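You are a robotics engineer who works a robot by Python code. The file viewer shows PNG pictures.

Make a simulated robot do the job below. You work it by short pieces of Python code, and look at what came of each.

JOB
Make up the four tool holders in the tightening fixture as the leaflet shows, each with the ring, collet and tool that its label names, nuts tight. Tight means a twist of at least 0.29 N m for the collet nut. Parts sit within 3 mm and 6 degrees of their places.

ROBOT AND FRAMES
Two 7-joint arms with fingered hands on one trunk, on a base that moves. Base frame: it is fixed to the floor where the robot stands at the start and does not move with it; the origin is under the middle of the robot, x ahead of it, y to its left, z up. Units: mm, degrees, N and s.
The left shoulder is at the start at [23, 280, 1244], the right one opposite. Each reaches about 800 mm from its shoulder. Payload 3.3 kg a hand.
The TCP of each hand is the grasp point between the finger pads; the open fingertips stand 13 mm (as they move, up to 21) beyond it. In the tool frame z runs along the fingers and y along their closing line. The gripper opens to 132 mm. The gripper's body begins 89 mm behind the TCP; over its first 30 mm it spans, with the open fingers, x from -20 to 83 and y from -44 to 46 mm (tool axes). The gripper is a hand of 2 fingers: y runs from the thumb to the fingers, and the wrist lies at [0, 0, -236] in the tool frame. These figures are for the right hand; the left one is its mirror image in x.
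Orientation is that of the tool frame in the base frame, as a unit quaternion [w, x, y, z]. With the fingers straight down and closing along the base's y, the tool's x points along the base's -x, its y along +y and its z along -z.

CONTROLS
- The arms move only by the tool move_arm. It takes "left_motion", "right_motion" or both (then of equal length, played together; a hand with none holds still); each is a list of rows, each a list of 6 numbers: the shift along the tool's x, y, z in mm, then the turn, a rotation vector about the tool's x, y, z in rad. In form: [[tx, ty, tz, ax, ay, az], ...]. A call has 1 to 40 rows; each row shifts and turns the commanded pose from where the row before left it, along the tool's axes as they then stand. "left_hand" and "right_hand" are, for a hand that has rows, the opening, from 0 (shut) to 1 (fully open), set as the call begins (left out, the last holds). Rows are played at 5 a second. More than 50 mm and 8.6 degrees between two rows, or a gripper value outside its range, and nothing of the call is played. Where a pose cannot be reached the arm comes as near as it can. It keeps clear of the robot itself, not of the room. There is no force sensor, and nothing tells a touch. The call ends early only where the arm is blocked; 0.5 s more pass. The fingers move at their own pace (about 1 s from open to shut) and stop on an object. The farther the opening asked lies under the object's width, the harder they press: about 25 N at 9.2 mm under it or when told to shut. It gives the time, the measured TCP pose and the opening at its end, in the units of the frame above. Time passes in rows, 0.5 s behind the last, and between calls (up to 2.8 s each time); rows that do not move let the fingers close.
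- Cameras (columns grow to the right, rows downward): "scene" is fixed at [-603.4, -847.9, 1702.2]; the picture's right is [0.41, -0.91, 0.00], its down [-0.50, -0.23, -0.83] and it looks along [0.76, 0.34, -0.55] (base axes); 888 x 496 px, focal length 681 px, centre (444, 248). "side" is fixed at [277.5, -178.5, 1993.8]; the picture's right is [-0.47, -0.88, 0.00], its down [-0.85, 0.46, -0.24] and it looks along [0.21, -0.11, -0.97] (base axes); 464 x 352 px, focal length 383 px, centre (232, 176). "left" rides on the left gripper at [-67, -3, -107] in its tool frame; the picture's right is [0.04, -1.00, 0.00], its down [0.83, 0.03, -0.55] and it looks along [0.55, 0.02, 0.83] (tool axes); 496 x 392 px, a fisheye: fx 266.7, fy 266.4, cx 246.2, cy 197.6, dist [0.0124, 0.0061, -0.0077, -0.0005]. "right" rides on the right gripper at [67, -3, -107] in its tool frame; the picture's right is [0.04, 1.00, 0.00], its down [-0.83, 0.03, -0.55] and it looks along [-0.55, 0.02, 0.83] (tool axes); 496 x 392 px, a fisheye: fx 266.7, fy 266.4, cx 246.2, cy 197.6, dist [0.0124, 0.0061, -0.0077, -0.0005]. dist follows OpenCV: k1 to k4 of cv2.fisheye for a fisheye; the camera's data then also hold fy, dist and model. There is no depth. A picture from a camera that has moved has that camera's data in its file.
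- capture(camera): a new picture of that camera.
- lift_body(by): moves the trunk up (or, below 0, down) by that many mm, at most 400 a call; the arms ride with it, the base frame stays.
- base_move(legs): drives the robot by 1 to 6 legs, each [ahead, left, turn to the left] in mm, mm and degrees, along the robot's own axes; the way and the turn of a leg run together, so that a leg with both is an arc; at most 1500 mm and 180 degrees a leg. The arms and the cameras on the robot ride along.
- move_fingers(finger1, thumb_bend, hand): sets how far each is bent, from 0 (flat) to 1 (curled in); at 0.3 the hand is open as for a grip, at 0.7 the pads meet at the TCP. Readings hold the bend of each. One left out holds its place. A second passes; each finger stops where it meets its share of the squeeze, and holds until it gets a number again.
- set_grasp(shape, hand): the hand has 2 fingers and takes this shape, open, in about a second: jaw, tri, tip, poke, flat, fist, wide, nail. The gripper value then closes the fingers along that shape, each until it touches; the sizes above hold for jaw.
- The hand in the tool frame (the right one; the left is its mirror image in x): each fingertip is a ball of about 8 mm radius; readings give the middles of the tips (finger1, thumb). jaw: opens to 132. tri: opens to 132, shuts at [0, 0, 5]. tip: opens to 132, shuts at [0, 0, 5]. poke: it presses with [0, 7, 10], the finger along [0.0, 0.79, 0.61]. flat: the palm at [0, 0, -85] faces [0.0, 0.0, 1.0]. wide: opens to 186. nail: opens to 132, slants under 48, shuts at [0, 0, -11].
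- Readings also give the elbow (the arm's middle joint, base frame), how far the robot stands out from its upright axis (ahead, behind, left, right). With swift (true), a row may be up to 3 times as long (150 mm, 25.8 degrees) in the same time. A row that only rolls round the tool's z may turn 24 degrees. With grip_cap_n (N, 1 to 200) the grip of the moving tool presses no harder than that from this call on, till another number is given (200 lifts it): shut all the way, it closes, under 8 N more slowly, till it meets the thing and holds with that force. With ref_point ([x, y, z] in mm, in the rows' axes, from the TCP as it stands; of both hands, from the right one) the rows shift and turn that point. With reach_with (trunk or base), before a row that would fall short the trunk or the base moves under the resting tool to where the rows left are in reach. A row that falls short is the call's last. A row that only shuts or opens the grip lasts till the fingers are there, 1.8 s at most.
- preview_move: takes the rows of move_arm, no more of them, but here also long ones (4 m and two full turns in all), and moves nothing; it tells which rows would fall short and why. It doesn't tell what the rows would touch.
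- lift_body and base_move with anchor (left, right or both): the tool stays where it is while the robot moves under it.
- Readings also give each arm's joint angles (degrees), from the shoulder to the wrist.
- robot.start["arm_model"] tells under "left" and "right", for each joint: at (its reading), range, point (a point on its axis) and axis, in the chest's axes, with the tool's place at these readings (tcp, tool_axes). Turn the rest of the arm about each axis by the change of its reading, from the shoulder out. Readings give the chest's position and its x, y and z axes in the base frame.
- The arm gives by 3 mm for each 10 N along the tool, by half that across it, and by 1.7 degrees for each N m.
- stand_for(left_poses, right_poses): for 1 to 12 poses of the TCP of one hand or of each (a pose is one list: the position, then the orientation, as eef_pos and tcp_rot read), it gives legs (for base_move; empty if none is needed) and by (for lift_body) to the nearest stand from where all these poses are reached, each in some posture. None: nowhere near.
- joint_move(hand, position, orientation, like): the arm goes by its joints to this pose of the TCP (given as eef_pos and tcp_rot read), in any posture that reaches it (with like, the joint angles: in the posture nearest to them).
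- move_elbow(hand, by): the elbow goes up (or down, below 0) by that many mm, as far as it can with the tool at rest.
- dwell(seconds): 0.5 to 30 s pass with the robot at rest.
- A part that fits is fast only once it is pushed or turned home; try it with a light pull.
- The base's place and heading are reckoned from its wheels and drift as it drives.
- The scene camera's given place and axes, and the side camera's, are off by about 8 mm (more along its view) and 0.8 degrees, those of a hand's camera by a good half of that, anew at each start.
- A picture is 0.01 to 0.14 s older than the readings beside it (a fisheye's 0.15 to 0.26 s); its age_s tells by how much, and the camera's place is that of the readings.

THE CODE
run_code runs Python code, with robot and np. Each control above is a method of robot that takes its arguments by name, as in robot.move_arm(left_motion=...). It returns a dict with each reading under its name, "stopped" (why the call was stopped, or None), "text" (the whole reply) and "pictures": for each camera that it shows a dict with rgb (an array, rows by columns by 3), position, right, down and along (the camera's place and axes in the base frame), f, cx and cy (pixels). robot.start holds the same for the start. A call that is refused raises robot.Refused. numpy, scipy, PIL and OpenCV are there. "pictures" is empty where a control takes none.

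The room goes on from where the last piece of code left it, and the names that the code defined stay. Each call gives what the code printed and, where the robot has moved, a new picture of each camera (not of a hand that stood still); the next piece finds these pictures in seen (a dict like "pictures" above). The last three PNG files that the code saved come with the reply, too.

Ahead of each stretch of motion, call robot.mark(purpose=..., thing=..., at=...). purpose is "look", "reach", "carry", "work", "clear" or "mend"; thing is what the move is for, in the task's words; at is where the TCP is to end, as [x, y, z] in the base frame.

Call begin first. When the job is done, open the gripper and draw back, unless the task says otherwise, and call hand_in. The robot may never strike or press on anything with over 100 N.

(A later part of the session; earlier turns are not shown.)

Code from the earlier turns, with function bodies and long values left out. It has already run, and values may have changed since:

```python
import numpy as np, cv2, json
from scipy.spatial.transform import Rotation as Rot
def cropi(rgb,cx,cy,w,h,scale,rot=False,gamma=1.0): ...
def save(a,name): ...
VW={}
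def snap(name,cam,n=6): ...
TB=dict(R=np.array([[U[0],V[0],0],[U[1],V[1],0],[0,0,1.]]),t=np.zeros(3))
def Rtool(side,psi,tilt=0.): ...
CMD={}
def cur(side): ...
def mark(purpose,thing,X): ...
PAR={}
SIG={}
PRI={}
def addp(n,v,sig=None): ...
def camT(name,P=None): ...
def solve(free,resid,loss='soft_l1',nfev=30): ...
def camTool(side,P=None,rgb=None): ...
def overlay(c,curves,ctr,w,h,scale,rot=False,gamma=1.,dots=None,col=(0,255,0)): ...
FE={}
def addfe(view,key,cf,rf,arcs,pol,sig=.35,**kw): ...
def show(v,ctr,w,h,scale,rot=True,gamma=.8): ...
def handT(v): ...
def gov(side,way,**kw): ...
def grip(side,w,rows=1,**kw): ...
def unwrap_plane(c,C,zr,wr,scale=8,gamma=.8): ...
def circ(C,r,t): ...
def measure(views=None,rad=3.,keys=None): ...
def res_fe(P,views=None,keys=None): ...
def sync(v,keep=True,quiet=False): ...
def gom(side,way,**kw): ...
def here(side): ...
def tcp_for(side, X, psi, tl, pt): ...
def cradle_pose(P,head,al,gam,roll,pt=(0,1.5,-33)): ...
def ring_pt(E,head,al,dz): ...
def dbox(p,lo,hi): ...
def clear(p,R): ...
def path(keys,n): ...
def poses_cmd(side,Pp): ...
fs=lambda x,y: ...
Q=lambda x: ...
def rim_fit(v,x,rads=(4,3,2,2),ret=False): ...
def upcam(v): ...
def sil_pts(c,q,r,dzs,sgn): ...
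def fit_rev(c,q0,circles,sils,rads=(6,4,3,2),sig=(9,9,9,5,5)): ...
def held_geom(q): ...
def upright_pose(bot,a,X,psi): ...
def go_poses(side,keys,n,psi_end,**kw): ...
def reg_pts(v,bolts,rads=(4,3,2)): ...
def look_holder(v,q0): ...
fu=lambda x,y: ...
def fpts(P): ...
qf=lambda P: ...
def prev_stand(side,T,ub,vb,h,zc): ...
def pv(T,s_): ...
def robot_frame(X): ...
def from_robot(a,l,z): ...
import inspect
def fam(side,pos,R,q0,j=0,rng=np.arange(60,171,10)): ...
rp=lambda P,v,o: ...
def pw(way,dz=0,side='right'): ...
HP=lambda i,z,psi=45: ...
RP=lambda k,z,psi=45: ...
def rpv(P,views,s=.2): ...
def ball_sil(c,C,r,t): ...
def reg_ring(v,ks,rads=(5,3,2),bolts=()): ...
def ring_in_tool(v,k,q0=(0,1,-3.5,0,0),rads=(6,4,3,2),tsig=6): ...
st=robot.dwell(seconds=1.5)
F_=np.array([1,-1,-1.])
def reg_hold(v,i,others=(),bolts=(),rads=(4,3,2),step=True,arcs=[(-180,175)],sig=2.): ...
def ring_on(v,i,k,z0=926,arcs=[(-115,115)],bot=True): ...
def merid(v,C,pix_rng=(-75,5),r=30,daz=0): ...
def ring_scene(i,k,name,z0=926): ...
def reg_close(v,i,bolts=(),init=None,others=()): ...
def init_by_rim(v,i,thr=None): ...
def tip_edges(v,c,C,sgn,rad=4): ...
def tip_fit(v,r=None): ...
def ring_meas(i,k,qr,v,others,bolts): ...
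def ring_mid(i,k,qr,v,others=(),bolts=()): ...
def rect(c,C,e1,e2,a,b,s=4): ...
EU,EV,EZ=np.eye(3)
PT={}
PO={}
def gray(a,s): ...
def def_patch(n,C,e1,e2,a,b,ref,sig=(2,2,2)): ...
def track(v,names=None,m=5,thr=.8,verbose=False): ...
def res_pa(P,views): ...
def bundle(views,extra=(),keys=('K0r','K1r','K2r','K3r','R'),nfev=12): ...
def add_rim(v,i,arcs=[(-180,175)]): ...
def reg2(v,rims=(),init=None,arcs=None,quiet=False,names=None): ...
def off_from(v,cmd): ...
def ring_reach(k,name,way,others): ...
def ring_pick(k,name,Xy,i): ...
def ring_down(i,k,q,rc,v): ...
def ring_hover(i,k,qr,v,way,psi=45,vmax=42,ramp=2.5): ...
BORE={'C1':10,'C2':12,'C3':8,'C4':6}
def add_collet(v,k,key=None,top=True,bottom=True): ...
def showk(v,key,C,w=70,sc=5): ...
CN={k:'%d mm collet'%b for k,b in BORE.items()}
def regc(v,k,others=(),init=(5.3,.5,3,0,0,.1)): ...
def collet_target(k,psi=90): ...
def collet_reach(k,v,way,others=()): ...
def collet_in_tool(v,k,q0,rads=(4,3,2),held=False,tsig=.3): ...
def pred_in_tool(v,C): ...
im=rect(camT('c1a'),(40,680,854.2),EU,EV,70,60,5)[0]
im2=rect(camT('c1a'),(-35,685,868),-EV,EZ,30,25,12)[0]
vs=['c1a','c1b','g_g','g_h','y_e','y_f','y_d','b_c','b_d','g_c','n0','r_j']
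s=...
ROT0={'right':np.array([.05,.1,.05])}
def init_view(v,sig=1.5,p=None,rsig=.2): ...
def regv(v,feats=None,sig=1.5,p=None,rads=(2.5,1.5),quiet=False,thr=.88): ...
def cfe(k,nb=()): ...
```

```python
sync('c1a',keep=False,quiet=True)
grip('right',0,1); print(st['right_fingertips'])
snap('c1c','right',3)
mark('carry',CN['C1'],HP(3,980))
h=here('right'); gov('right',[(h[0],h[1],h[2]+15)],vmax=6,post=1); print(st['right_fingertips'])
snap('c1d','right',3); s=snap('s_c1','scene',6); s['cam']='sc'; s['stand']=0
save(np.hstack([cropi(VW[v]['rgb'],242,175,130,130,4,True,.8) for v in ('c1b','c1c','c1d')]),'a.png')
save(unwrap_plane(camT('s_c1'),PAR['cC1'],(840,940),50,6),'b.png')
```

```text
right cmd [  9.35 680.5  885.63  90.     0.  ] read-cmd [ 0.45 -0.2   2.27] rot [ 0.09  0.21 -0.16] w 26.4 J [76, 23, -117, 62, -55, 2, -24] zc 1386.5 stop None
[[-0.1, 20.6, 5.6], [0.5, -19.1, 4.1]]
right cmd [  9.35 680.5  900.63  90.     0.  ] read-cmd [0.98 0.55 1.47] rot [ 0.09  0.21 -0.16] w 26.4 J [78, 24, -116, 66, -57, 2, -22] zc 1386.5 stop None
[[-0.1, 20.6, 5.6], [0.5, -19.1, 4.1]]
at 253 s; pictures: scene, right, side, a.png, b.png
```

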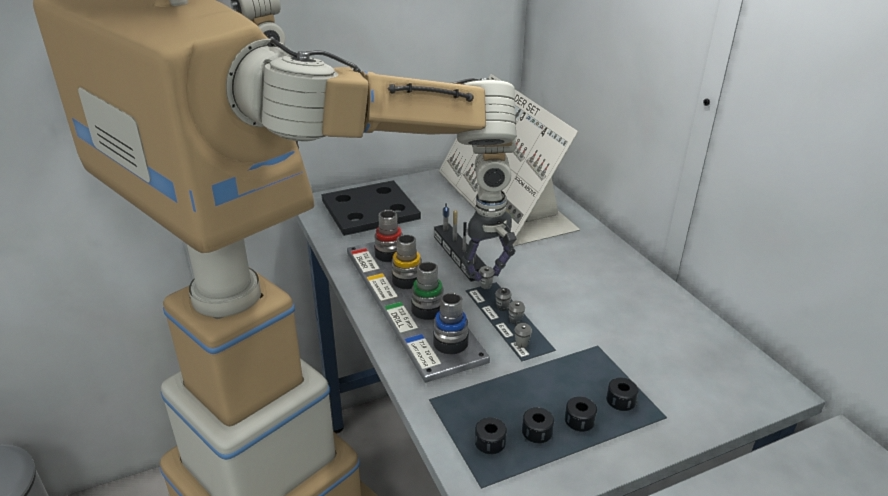

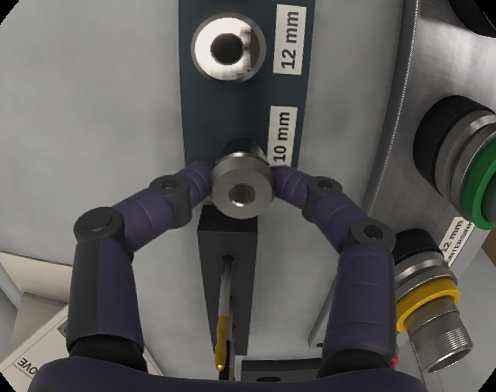

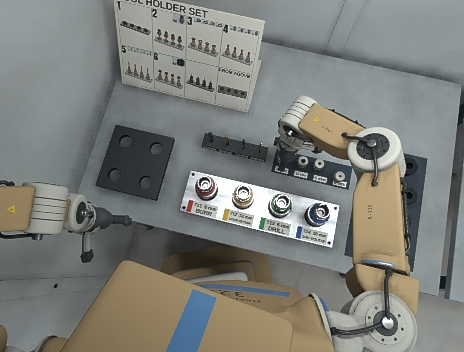

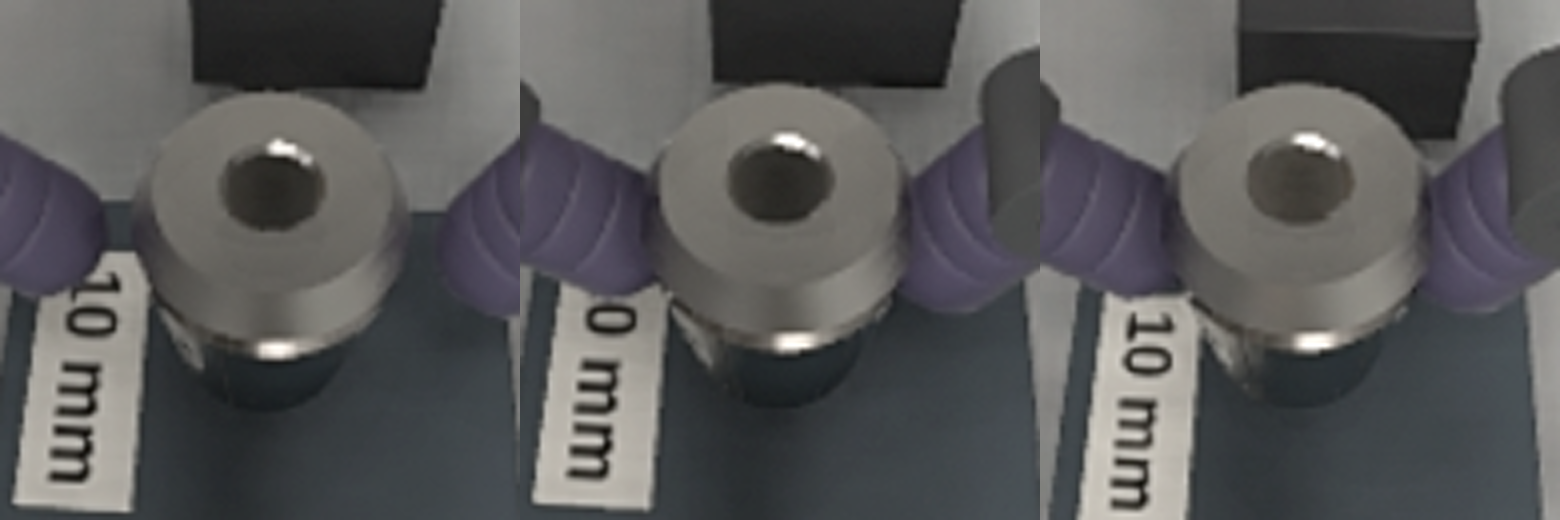

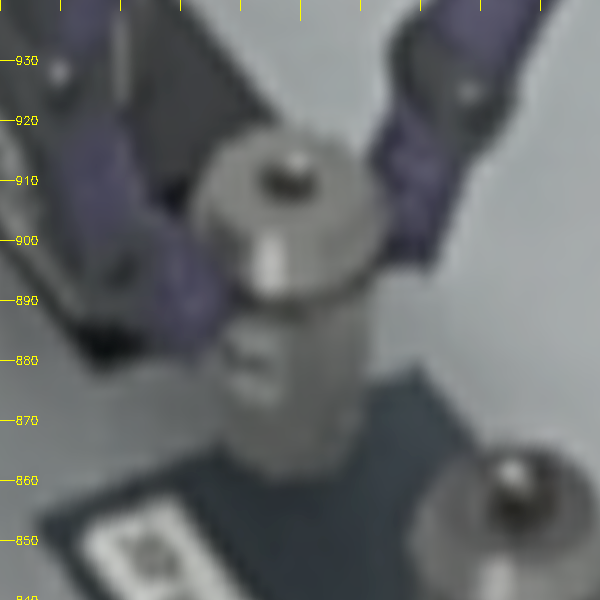

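```python
def hole_in_tool(v,k,z):
    """top of the held collet: the hole's middle on the level z (tool), and the small end's middle 40 mm lower"""
    c=upcam(v); q,e,cu,dots=fit_rev(c,(-.5,0,z,0,0),[(0,BORE[k]/2+.9,[(-115,115)],1,8,.35)],[],(6,4,2,2),sig=(4,4,.01,.01,.01))
    q2,e2,cu2,dots2=fit_rev(c,q-[0,0,40,0,0],[(0,11.8,[(-75,75)],0,3,.35)],[],(4,3,2),sig=(3,3,.01,.01,.01))
    print(v,'top',q[:3],e,'small end',q2[:3],e2); return q,q2,overlay(c,cu+cu2,(242,175),130,130,4,True,.8,np.r_[dots,dots2])
o=[]
for v in ('c1b','c1c','c1d'): q,q2,im=hole_in_tool(v,'C1',5.); o.append(im)
save(np.hstack(o),'b.png')
def collet_hover(i,k,q,v,way):
    X=tcp_for('right',PAR['hq%d'%i]+[0,0,46],90,0,q[:3]*F_)
    gom('right',way+[(X[0],X[1],X[2]+5),tuple(X)],vmax=32,ramp=3.5,post=3)
    snap(v,'right',4); regv(v,sig=2); sync(v); q,q2,im=hole_in_tool(v,k,q[2]); p,R=handT(v)
    print('top - holder',p+R@(q[:3]*F_)-PAR['hq%d'%i],'end - holder',p+R@(q2[:3]*F_)-PAR['hq%d'%i])
    c=camT(v); save(np.hstack([overlay(c,[circ(PAR['hq%d'%i],16.5,np.arange(0,360,10))],(242,150),173,173,3,True,.8)[:519],im[:519]]),'a.png'); return q,q2
h=here('right'); q,q2=collet_hover(3,'C1',q,'c1e',[(h[0]+2,h[1]-3,945),(85,605,1018)])
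```

```text
c1b top [-1.24 -0.34  5.  ] 0.32 small end [ -0.78  -0.25 -35.  ] 0.25
c1c top [-2.25 -1.87  5.  ] 0.7 small end [ -1.25  -1.07 -35.  ] 0.37
c1d top [-2.04 -1.89  5.  ] 0.69 small end [ -1.19  -1.2  -35.  ] 0.28
right cmd [ 142.44  540.3  1007.13   90.      0.  ] read-cmd [ 1.63 -0.42  0.57] rot [-0.09 -0.21 -0.42] w 26.6 J [91, 62, -113, 131, -73, -14, 0] zc 1384.9 stop None
c1e ['L0b', 'L1a', 'L1b', 'L3a', 'L3b', 'M1', 'M2', 'M3', 'K2', 'K3', 'M1a', 'M1b'] res 0.28  hand [ 148.91  539.03 1012.21] moved from guess [ 1.75  0.88  1.25 -0.16 -0.19 -0.21]
sync c1e hand [ 148.91  539.03 1012.21] OFF [ 6.46 -1.27  5.08] rot [-0.11 -0.09 -0.16]
c1e top [-2.39 -1.3   5.  ] 0.65 small end [ -1.28  -1.04 -35.  ] 0.31
top - holder [ 1.74  1.42 47.03] end - holder [2.91 1.6  7.03]
at 256 s; pictures: scene, right, side, b.png, a.png
```

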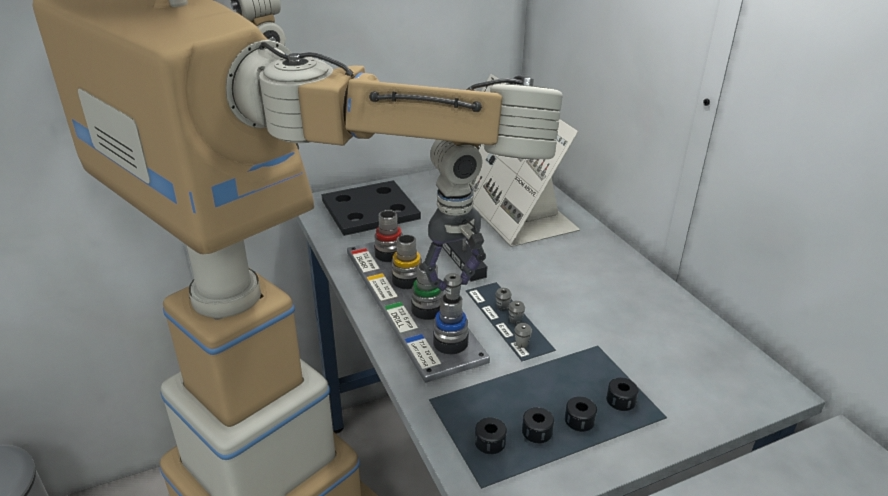

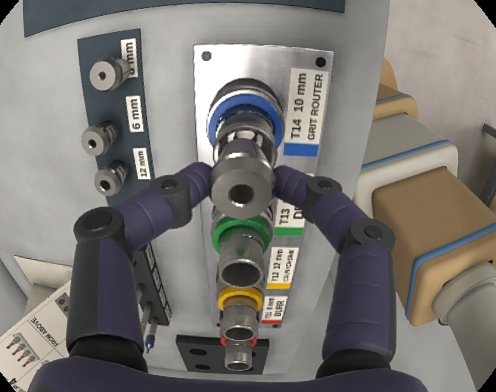

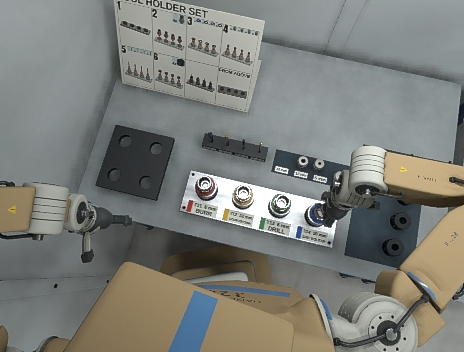

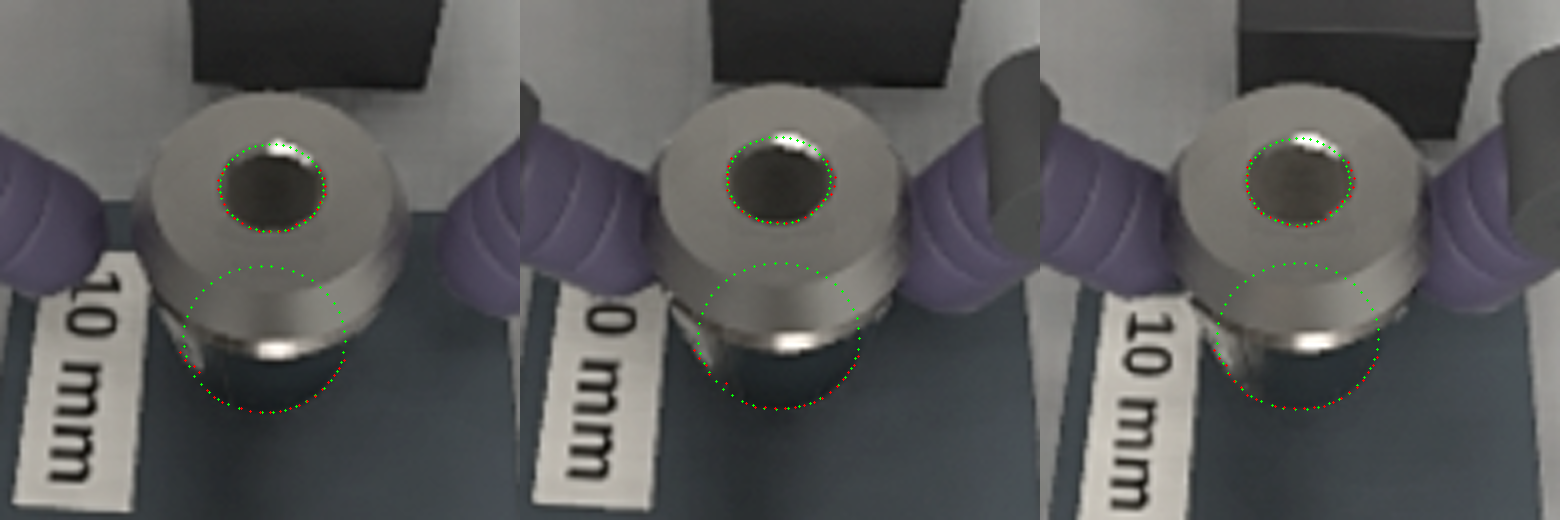

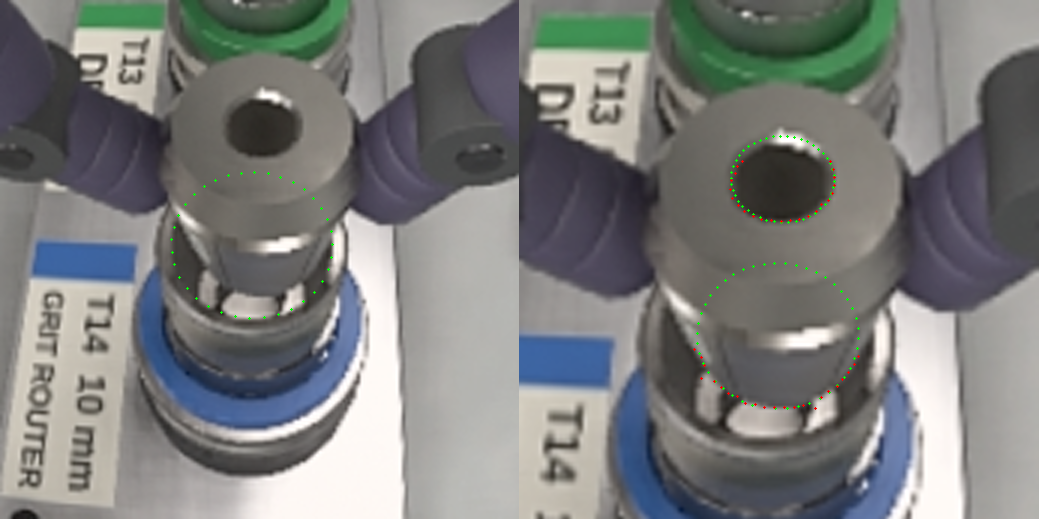

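```python
def collet_down(i,k,q,q2,v,v2):
    p,R=handT(v); e=(p+R@((q[:3]*.4+q2[:3]*.6)*F_)-PAR['hq%d'%i])[:2]; h=here('right'); X=np.r_[h[:2]-e,PAR['hq%d'%i][2]+13.6]
    gov('right',[(X[0],X[1],h[2]-5),(X[0],X[1],X[2]+8),tuple(X)],vmax=8,post=1)
    snap(v2+'0','right',2)
    grip('right',46,2)
    snap(v2,'right',4); regv(v2); s=snap('s_'+v2,'scene',6); s['cam']='sc'; s['stand']=0
    save(np.hstack([cropi(VW[v2+'0']['rgb'],242,165,150,150,4,True,.8),cropi(VW[v2]['rgb'],242,165,150,150,4,True,.8),unwrap_plane(camT('s_'+v2),PAR['hq%d'%i],(910,1010),32,6)]),'a.png')
collet_down(3,'C1',q,q2,'c1e','c1f')
```

```text
right cmd [140.   538.78 978.7   90.     0.  ] read-cmd [0.64 0.3  4.2 ] rot [-0.24 -0.27 -0.31] w 26.5 J [86, 60, -114, 127, -69, -18, -3] zc 1385.8 stop None
right cmd [140.   538.78 978.7   90.     0.  ] read-cmd [0.14 0.25 1.9 ] rot [-0.14 -0.31 -0.31] w 47.7 J [86, 60, -114, 127, -69, -18, -3] zc 1385.1 stop None
c1f ['L0b', 'L1a', 'L1b', 'L2a', 'L3a', 'L3b', 'M2', 'M3', 'K2', 'K3', 'M1b'] res 0.32  hand [144.84 537.81 982.94] moved from guess [-1.95  0.43 -0.64 -0.17 -0.17 -0.17]
at 259 s; pictures: scene, right, side, a.png
```

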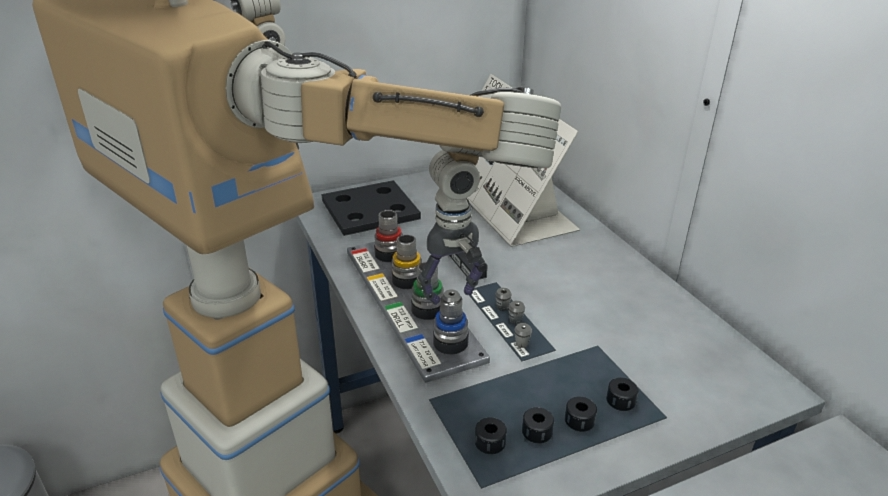

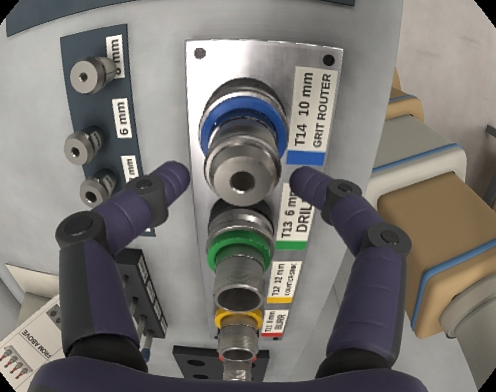

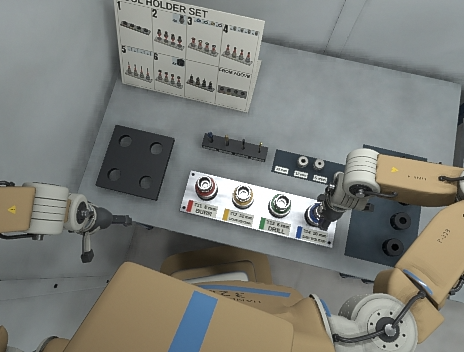

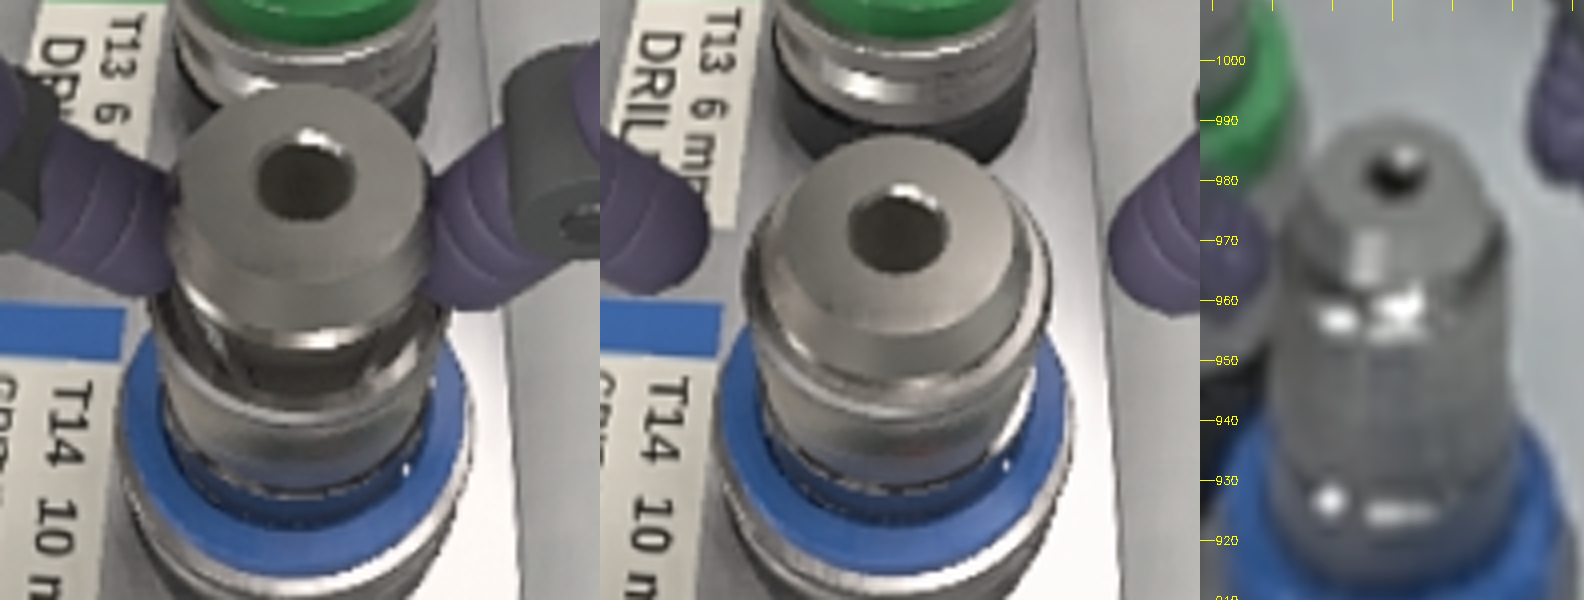

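```python
addp('stp',[-28.,12.2,8.],[3,1,2])
SV=[('r_j',0),('y_e',1),('y_d',1),('b_c',3),('g_c',2),('g_g',2),('n0',1),('n0',0),('n0',2)]
for v,i in SV:
    addfe(v,'Z%do'%i,lambda P,i=i:P['hq%d'%i]+[0,0,P['stp'][0]],lambda P:P['stp'][1],[(-180,175)] if (v,i)==('n0',1) else [(120,240)],-1,thr=6,mask=False)
vs=sorted(set(v for v,i in SV))
for rad in (2.5,1.5):
    measure(vs,rad,keys='Z'); s=solve(['stp'],lambda P:res_fe(P,vs,'Z'))
print(PAR['stp'],s,np.median(np.abs(res_fe(PAR,vs,'Z'))))
def seat_fit(v,i,k,z0=981.3):
    c=camT(v); q,e,cu,dots=fit_rev(c,np.r_[PAR['hq%d'%i][:2],z0,0,0],[(0,BORE[k]/2+.9,[(-115,115)],1,8,.35)],[],(5,3,2),sig=(.05,.05,5,.01,.01)); print(v,k,'top',q[:3],'over rim',round(q[2]-PAR['hq%d'%i][2],2),e); return q
seat_fit('c1f',3,'C1')
```

```text
[-28.35  12.27   8.  ] {'stp': array([0.2 , 0.08, 2.  ])} 0.3561981453664104
c1f C1 top [144.78 536.17 979.99] over rim 9.81 0.79
at 259 s; pictures: none, as the robot has not moved
```

```python
def_patch('M3b',(211,654.2,854.4),EU,EV,11,11,'c1f',(2,2,.3))
def_patch('M2a',(128,655,854.3),EU,EV,11,11,'c1f',(2,2,.3)); def_patch('M2b',(151,655,854.3),EU,EV,12,11,'c1f',(2,2,.3))
def_patch('L2c',(63,486,868.2),EU,EV,16,8,'g_c',(2,2,.3)); def_patch('L2d',(43,469,868.2),EU,EV,26,8,'g_c',(2,2,.3))
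vs=['c1e','c1f','g_c','g_g','g_d','b_a','b_c','b_d','r_a','r_b','y_d','n0','pre2','y_e']; nn=['M3b','M2a','M2b','L2c','L2d']
for v in vs: track(v,nn,thr=.9)
s=solve(['p'+n for n in nn],lambda P:res_pa(P,vs)); print({k:(PAR[k],s[k]) for k in s})
def collet_target(k,psi=90): return tcp_for('right',PAR['c'+k]+[0,0,-9],psi,0,(-.2,-.2,4.7))
def collet_reach(k,v,way,nb=()):
    X=collet_target(k); h=here('right'); mark('reach',CN[k],X)
    gom('right',[(h[0],h[1],h[2]+18)]+way+[(X[0],X[1],922,90,0),(X[0],X[1],899,90,0)],hand=48/132,post=3)
    snap(v,'right',4); regv(v,cfe(k,nb),sig=2); sync(v); print('to go (tool axes)',Rtool('right',90).T@(X-handT(v)[0]))
    save(show(v,(248,150),360,280,2.5),'a.png'); return X
sync('c1f',quiet=True)
X=collet_reach('C4','c4a',[(158,580,1005),(183,650,960)])
```

```text
{'pM3b': (array([210.99, 654.2 , 854.48]), array([0.06, 0.06, 0.09])), 'pM2a': (array([127.99, 654.96, 854.33]), array([0.07, 0.08, 0.11])), 'pM2b': (array([151.06, 654.99, 854.32]), array([0.08, 0.08, 0.11])), 'pL2c': (array([ 63.22, 486.02, 867.79]), array([0.12, 0.08, 0.2 ])), 'pL2d': (array([ 43.15, 468.97, 867.86]), array([0.13, 0.08, 0.21]))}
right cmd [184.42 667.31 894.83  90.     0.  ] read-cmd [ 1.8  -1.23  0.57] rot [-0.14 -0.31 -0.31] w 48.7 J [78, 53, -117, 82, -52, -3, -37] zc 1382.1 stop None
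c4a ['L3b', 'M0', 'M1', 'M2', 'M3', 'M1a', 'M1b', 'M0a', 'M0b', 'MC1', 'M3b', 'M2a'] res 0.34 0.31 hand [189.57 666.23 899.17] moved from guess [-1.05  0.46  0.67 -0.19 -0.44 -0.2 ]
sync c4a hand [189.57 666.23 899.17] OFF [ 5.15 -1.08  4.34] rot [-0.14 -0.34 -0.15]
to go (tool axes) [0.23 0.32 9.09]
at 261 s; pictures: scene, right, side, a.png
```

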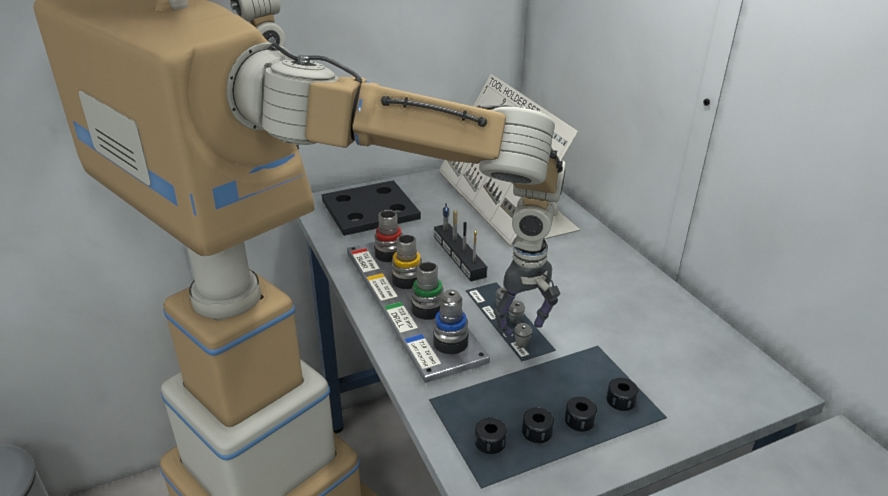

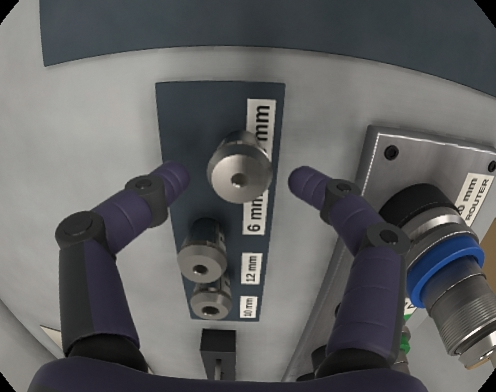

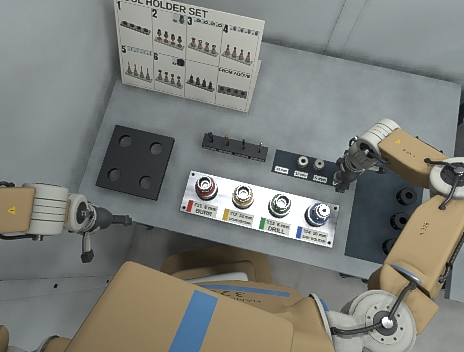

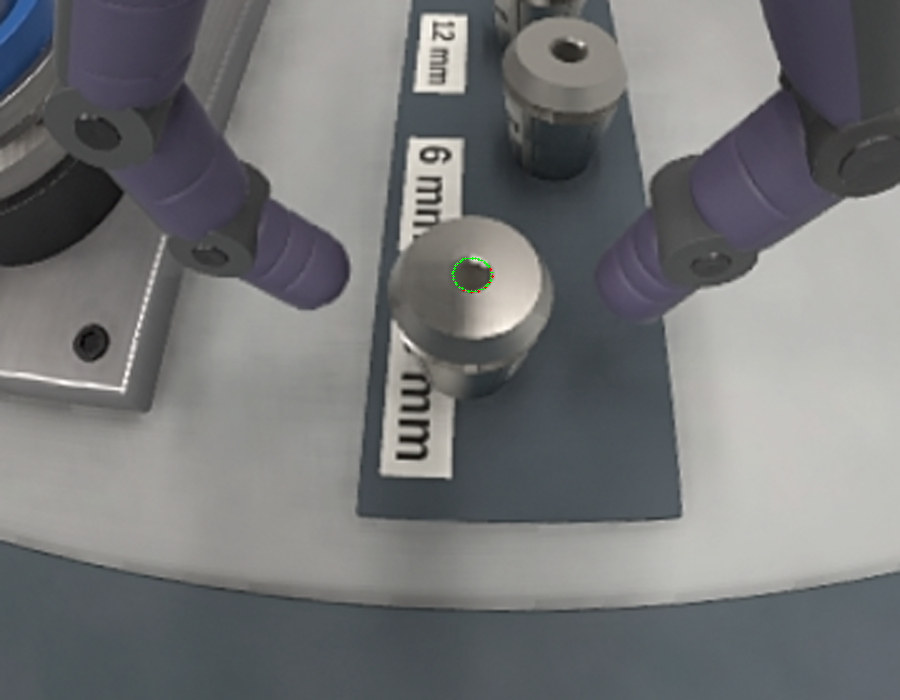

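```python
def collet_pick(k,n,X,i,dx=-.4):
    X=X+np.r_[dx,0,0]
    gov('right',[(X[0],X[1],894),tuple(X)],hand=40/132,vmax=6,post=1,quiet=True)
    snap(n+'b','right',3); regv(n+'b',cfe(k)); t=pred_in_tool(n+'b',PAR['c'+k]); print('in hand',t[:3]); z=float(np.clip(t[2],3.5,5.5))
    if abs(t[0]+.1)>1.1:
        print('off centre'); return None
    grip('right',0,1)
    mark('carry',CN[k],HP(i,984)); h=here('right'); gov('right',[(h[0],h[1],h[2]+15)],vmax=7); print(st['right_fingertips'])
    snap(n+'d','right',3); o=[]
    for v in (n+'b',n+'d'): q,q2,im=hole_in_tool(v,k,z); o.append(im)
    save(np.hstack(o),'a.png'); return q
q=collet_pick('C4','c4',X,2)
```

```text
c4b ['M0', 'M1', 'M2', 'M3', 'M1a', 'M1b', 'M0a', 'M0b', 'MC1', 'M3b', 'M2a'] res 0.34 0.39 hand [190.22 666.12 889.43] moved from guess [ 0.25  0.08 -0.31 -0.06 -0.3  -0.22]
in hand [-0.6  -0.02  4.95]
right cmd [184.25 666.99 885.74  90.     0.  ] read-cmd [ 1.87 -0.06  2.76] rot [-0.09 -0.21 -0.16] w 25.0 J [76, 52, -117, 81, -51, -3, -38] zc 1382.0 stop None
right cmd [184.25 666.99 900.74  90.     0.  ] read-cmd [ 1.26 -1.02  1.16] rot [ 0.12 -0.3  -0.42] w 25.0 J [78, 54, -116, 84, -54, -3, -37] zc 1382.0 stop None
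[[0.2, 20.1, 4.7], [-0.2, -19.9, 4.2]]
c4b top [-0.57  1.27  4.95] 0.39 small end [ -0.45   1.33 -35.05] 0.26
c4d top [-1.03 -0.23  4.95] 0.67 small end [ -0.81   0.11 -35.05] 0.47
at 265 s; pictures: scene, right, side, a.png
```

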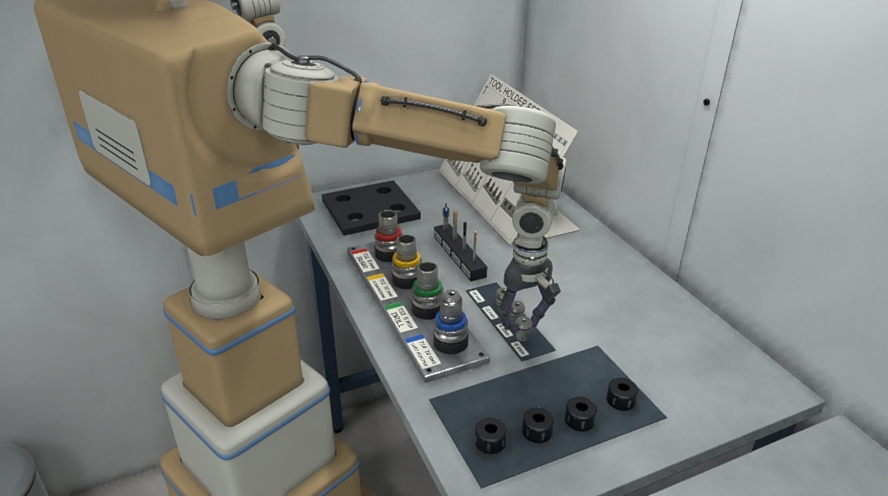

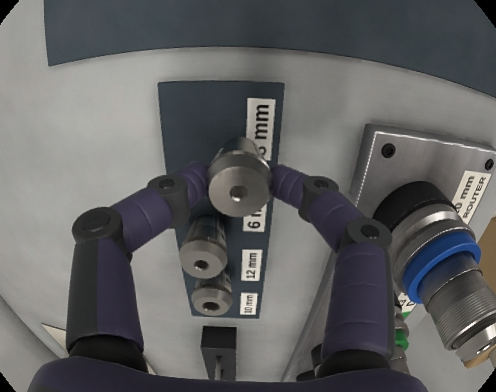

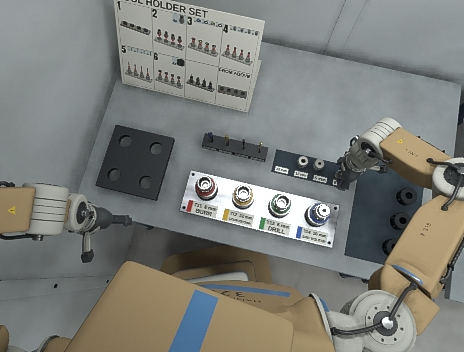

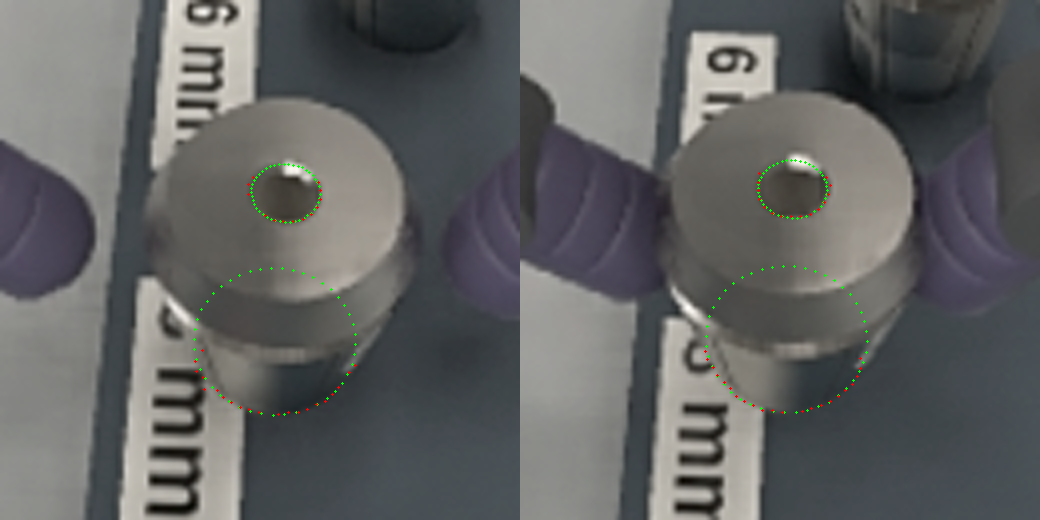

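```python
save(np.hstack([show('c4a',(242,175),130,130,5),show('c4b',(242,175),130,130,5)]),'b.png')
h=here('right'); q,q2=collet_hover(2,'C4',q,'c4e',[(h[0]-3,h[1]-2,945),(115,612,1018)])
```

```text
right cmd [  31.35  538.41 1006.96   90.      0.  ] read-cmd [ 2.54 -1.46  1.54] rot [-0.09 -0.21 -0.21] w 25.1 J [93, 37, -112, 124, -72, -9, 18] zc 1380.6 stop None
c4e ['L0a', 'L0b', 'L2a', 'L2b', 'M0', 'M1', 'M1a', 'M1b', 'M0a', 'M0b', 'MC1', 'M2a', 'L2c', 'L2d'] res 0.28  hand [  36.52  537.11 1012.01] moved from guess [ 0.45  0.51  0.8  -0.1  -0.16 -0.2 ]
sync c4e hand [  36.52  537.11 1012.01] OFF [ 5.17 -1.29  5.05] rot [-0.05 -0.06 -0.15]
c4e top [-1.69  0.04  4.95] 0.6 small end [ -1.1    0.25 -35.05] 0.68
top - holder [ 0.09  0.83 46.62] end - holder [0.71 1.   6.62]
at 269 s; pictures: scene, right, side, b.png, a.png
```

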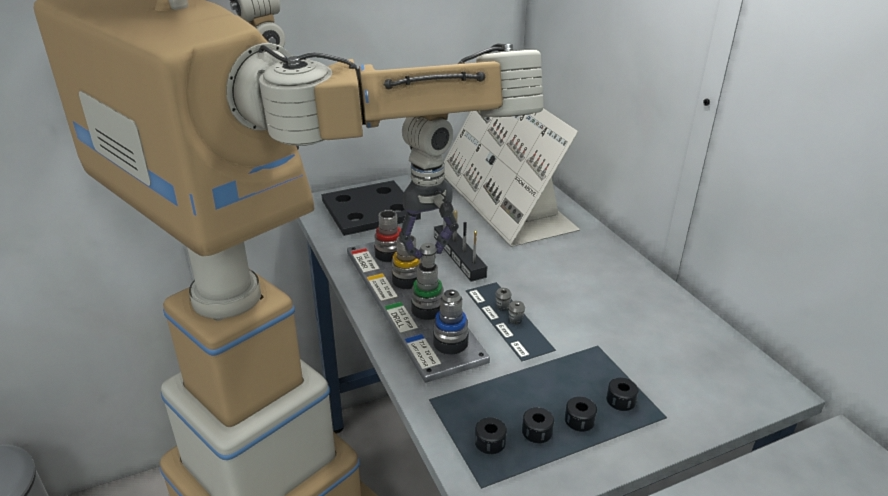

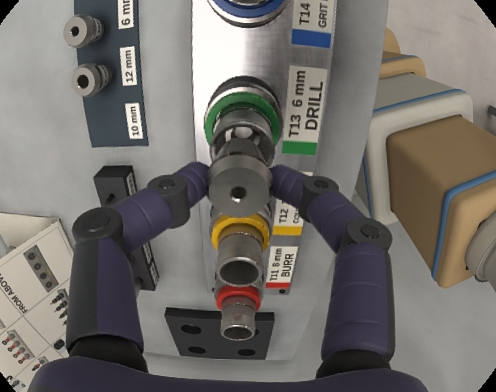

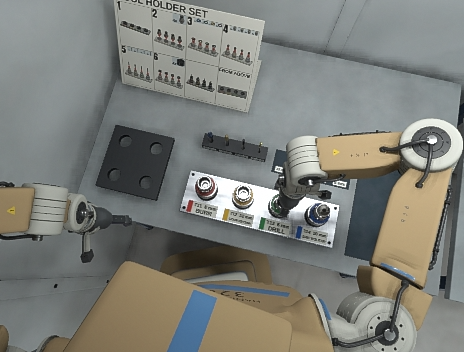

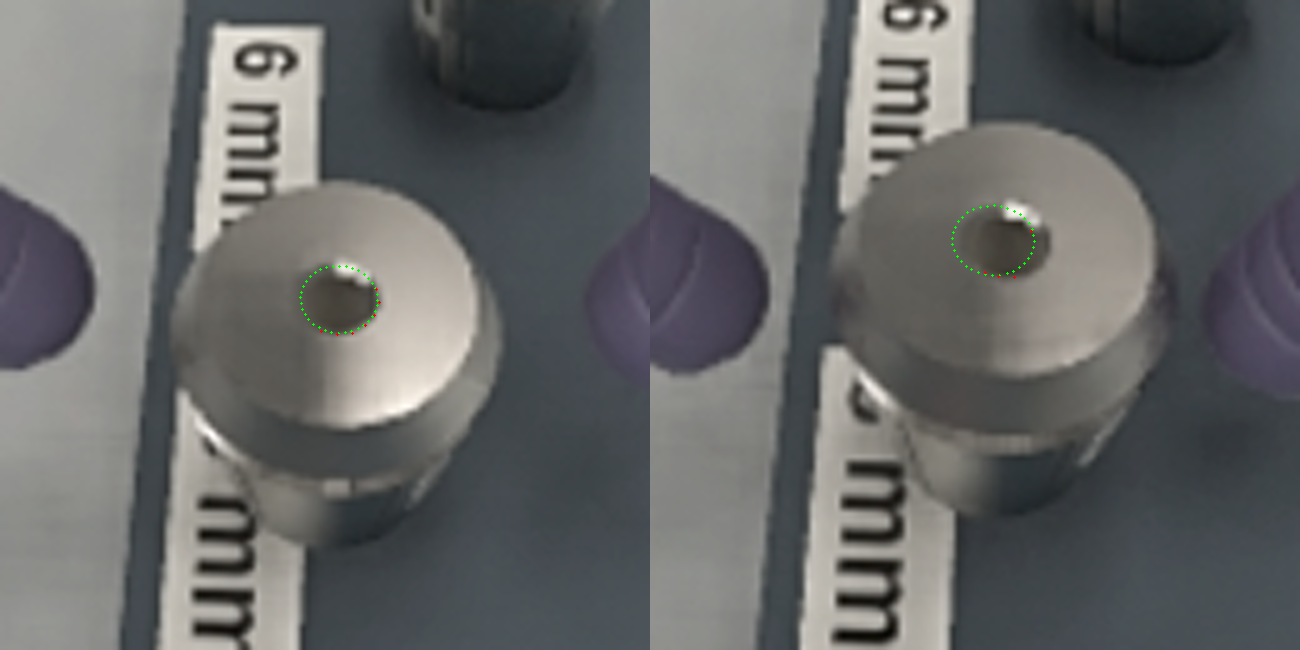

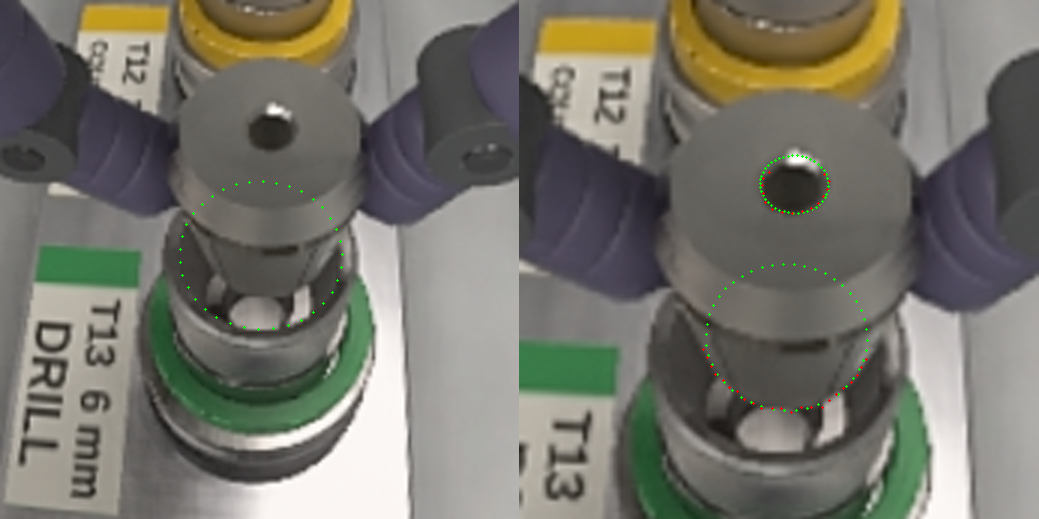

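```python
def collet_down(i,k,q,q2,v,v2):
    p,R=handT(v); e=(p+R@((q[:3]*.4+q2[:3]*.6)*F_)-PAR['hq%d'%i])[:2]-[.8,0]; h=here('right'); X=np.r_[h[:2]-e,PAR['hq%d'%i][2]+14.5]
    gov('right',[(X[0],X[1],h[2]-5),(X[0],X[1],X[2]+8),tuple(X)],vmax=8)
    mark('clear',CN[k],X); grip('right',46,2)
    snap(v2,'right',4); regv(v2); sync(v2,quiet=True); s=snap('s_'+v2,'scene',6); s['cam']='sc'; s['stand']=0
    save(np.hstack([cropi(VW[v2]['rgb'],242,165,150,150,4,True,.8),unwrap_plane(camT('s_'+v2),PAR['hq%d'%i],(910,1010),32,6)]),'a.png'); seat_fit(v2,i,k,980.5)
collet_down(2,'C4',q,q2,'c4e','c4f')
```

```text
right cmd [ 31.69 537.47 979.79  90.     0.  ] read-cmd [ 2.15 -0.31  2.91] rot [-0.05 -0.1  -0.21] w 25.1 J [89, 36, -114, 120, -69, -13, 15] zc 1380.7 stop None
right cmd [ 31.69 537.47 979.79  90.     0.  ] read-cmd [ 2.02 -0.02  1.11] rot [-0.2  -0.16 -0.31] w 47.4 J [88, 36, -114, 120, -69, -13, 15] zc 1380.6 stop None
c4f ['L0a', 'L0b', 'L1a', 'L2b', 'M0', 'M1', 'K0', 'K1', 'M1a', 'M1b', 'M0a', 'M0b', 'MC1', 'M2a', 'L2c', 'L2d'] res 0.2  hand [ 37.07 536.05 983.65] moved from guess [-0.09 -0.09 -1.02 -0.14 -0.16 -0.2 ]
c4f C4 top [ 34.73 536.32 982.87] over rim 12.53 0.99
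at 272 s; pictures: scene, right, side, a.png
```

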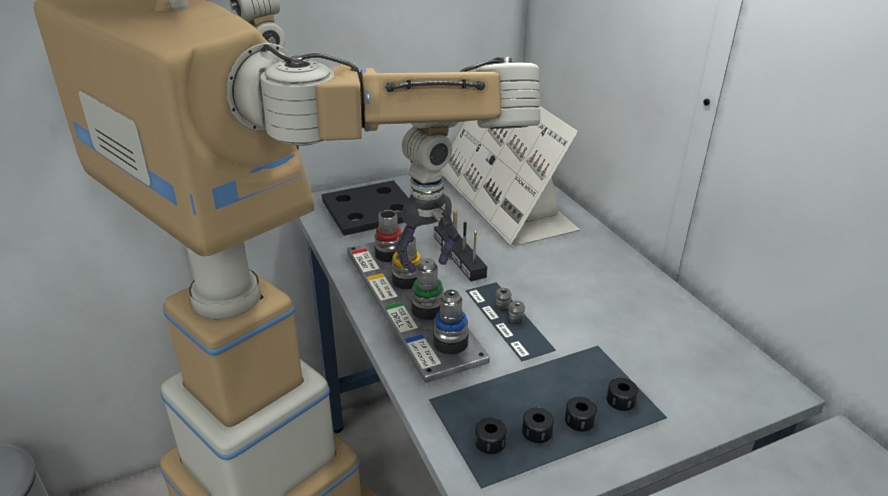

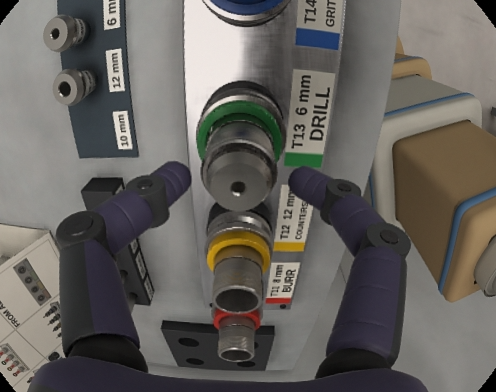

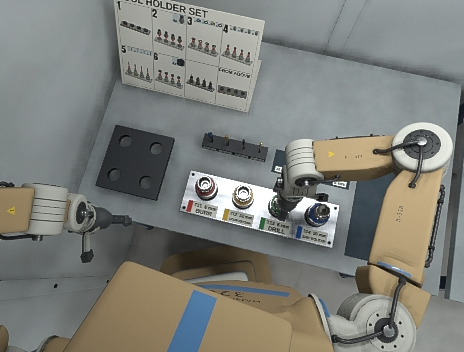

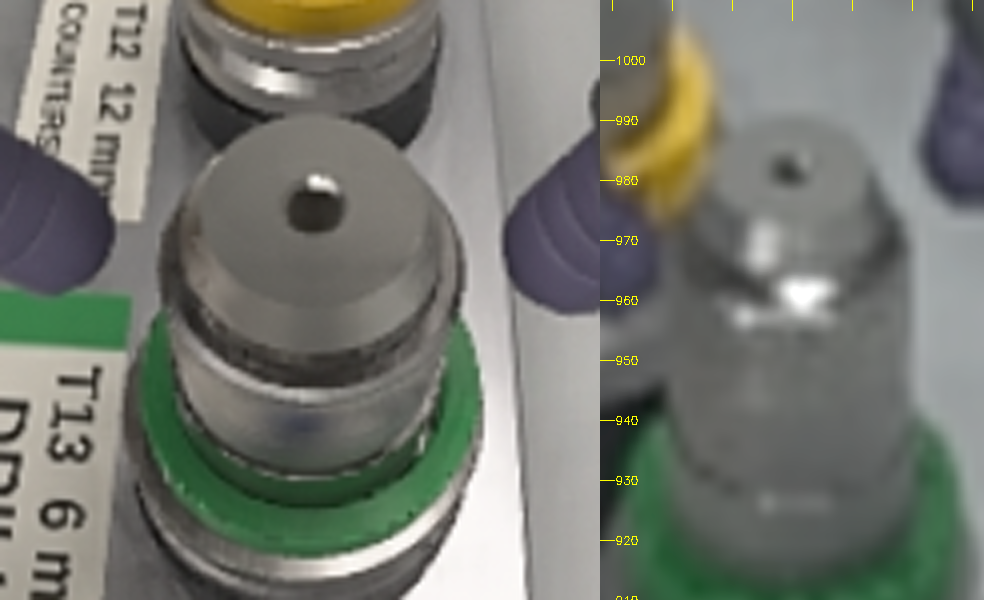

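```python
X=collet_reach('C2','c2a',[(45,580,1005),(68,668,960)],['C3'])
```

```text
right cmd [ 69.99 687.26 894.69  90.     0.  ] read-cmd [ 1.76 -0.11  2.61] rot [ 0.06 -0.15 -0.16] w 48.5 J [78, 33, -118, 70, -54, 2, -27] zc 1384.6 stop None
c2a ['M0', 'M1', 'M2', 'M1a', 'M1b', 'M0a', 'M0b', 'MC1', 'M2a'] res 0.38 0.4 hand [ 75.36 687.28 898.3 ] moved from guess [-0.04  0.75 -0.25  0.14 -0.4  -0.15]
sync c2a hand [ 75.36 687.28 898.3 ] OFF [5.37 0.02 3.61] rot [ 0.19 -0.3  -0.1 ]
to go (tool axes) [-0.72  1.18  8.4 ]
at 274 s; pictures: scene, right, side, a.png
```

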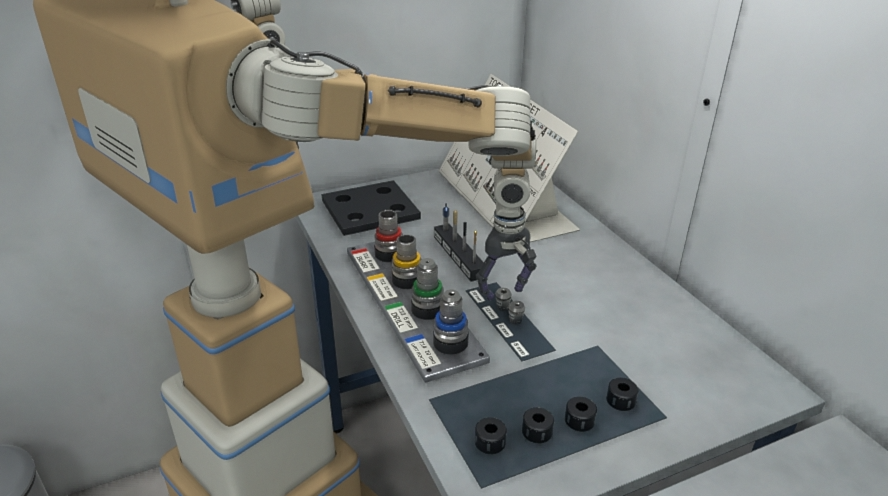

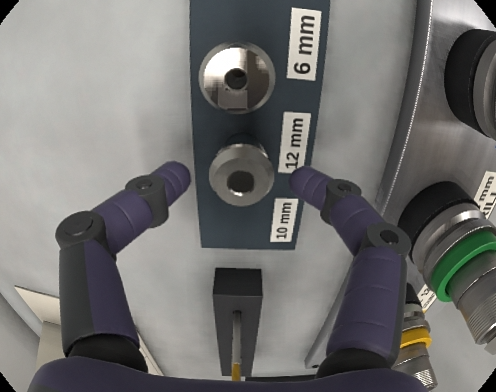

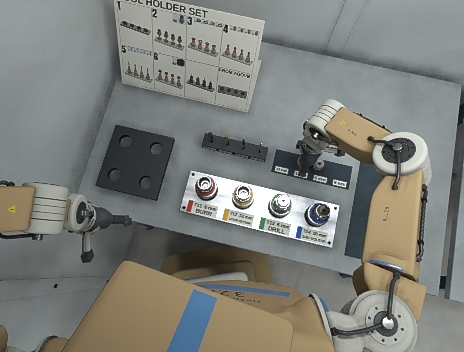

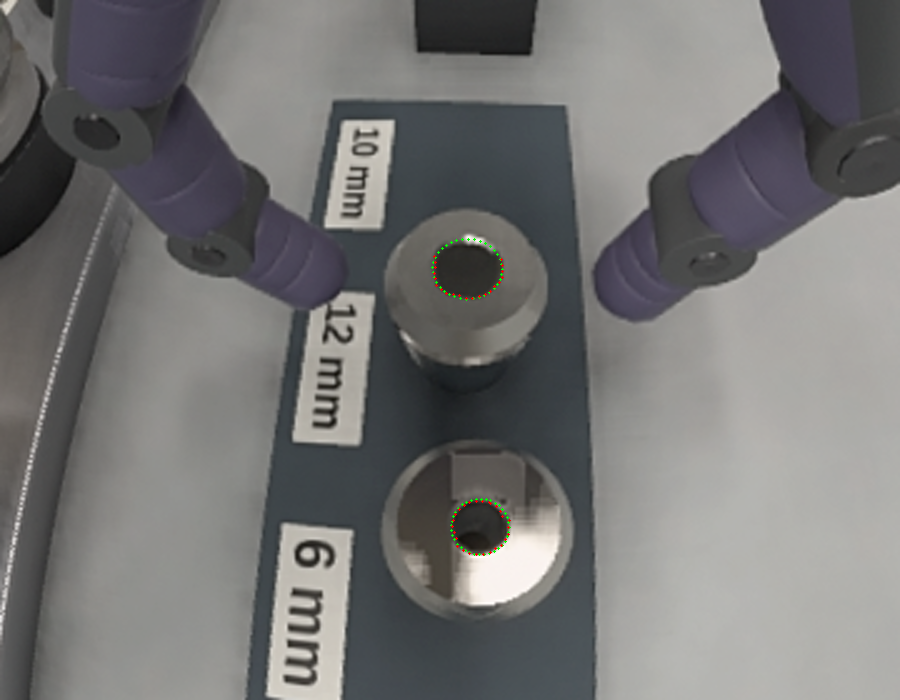

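```python
exec(inspect.getsource(collet_pick).replace("hand=40/132,",""))
q=collet_pick('C2','c2',X,1)
```

```text
c2b ['M0', 'M2', 'M1b', 'M0a', 'M0b', 'MC1', 'M2a'] res 0.37 0.38 hand [ 74.39 685.99 890.14] moved from guess [-0.41 -0.35  0.57  0.01 -0.3  -0.19]
in hand [0.06 0.32 4.06]
right cmd [ 68.87 686.08 886.29  90.     0.  ] read-cmd [1.6  0.85 2.31] rot [ 0.01 -0.26 -0.31] w 26.8 J [77, 32, -118, 68, -54, 2, -27] zc 1384.6 stop None
right cmd [ 68.87 686.08 901.29  90.     0.  ] read-cmd [ 1.68 -0.29  1.61] rot [-0.09 -0.21 -0.31] w 26.8 J [81, 33, -121, 73, -54, 2, -24] zc 1381.6 stop None
[[-0.6, 20.0, 5.1], [0.1, -20.4, 3.8]]
c2b top [-0.07  0.4   4.06] 0.67 small end [ -0.08   0.35 -35.94] 0.53
c2d top [-0.79 -0.37  4.06] 0.93 small end [ -0.75  -0.28 -35.94] 0.61
at 279 s; pictures: scene, right, side, a.png
```

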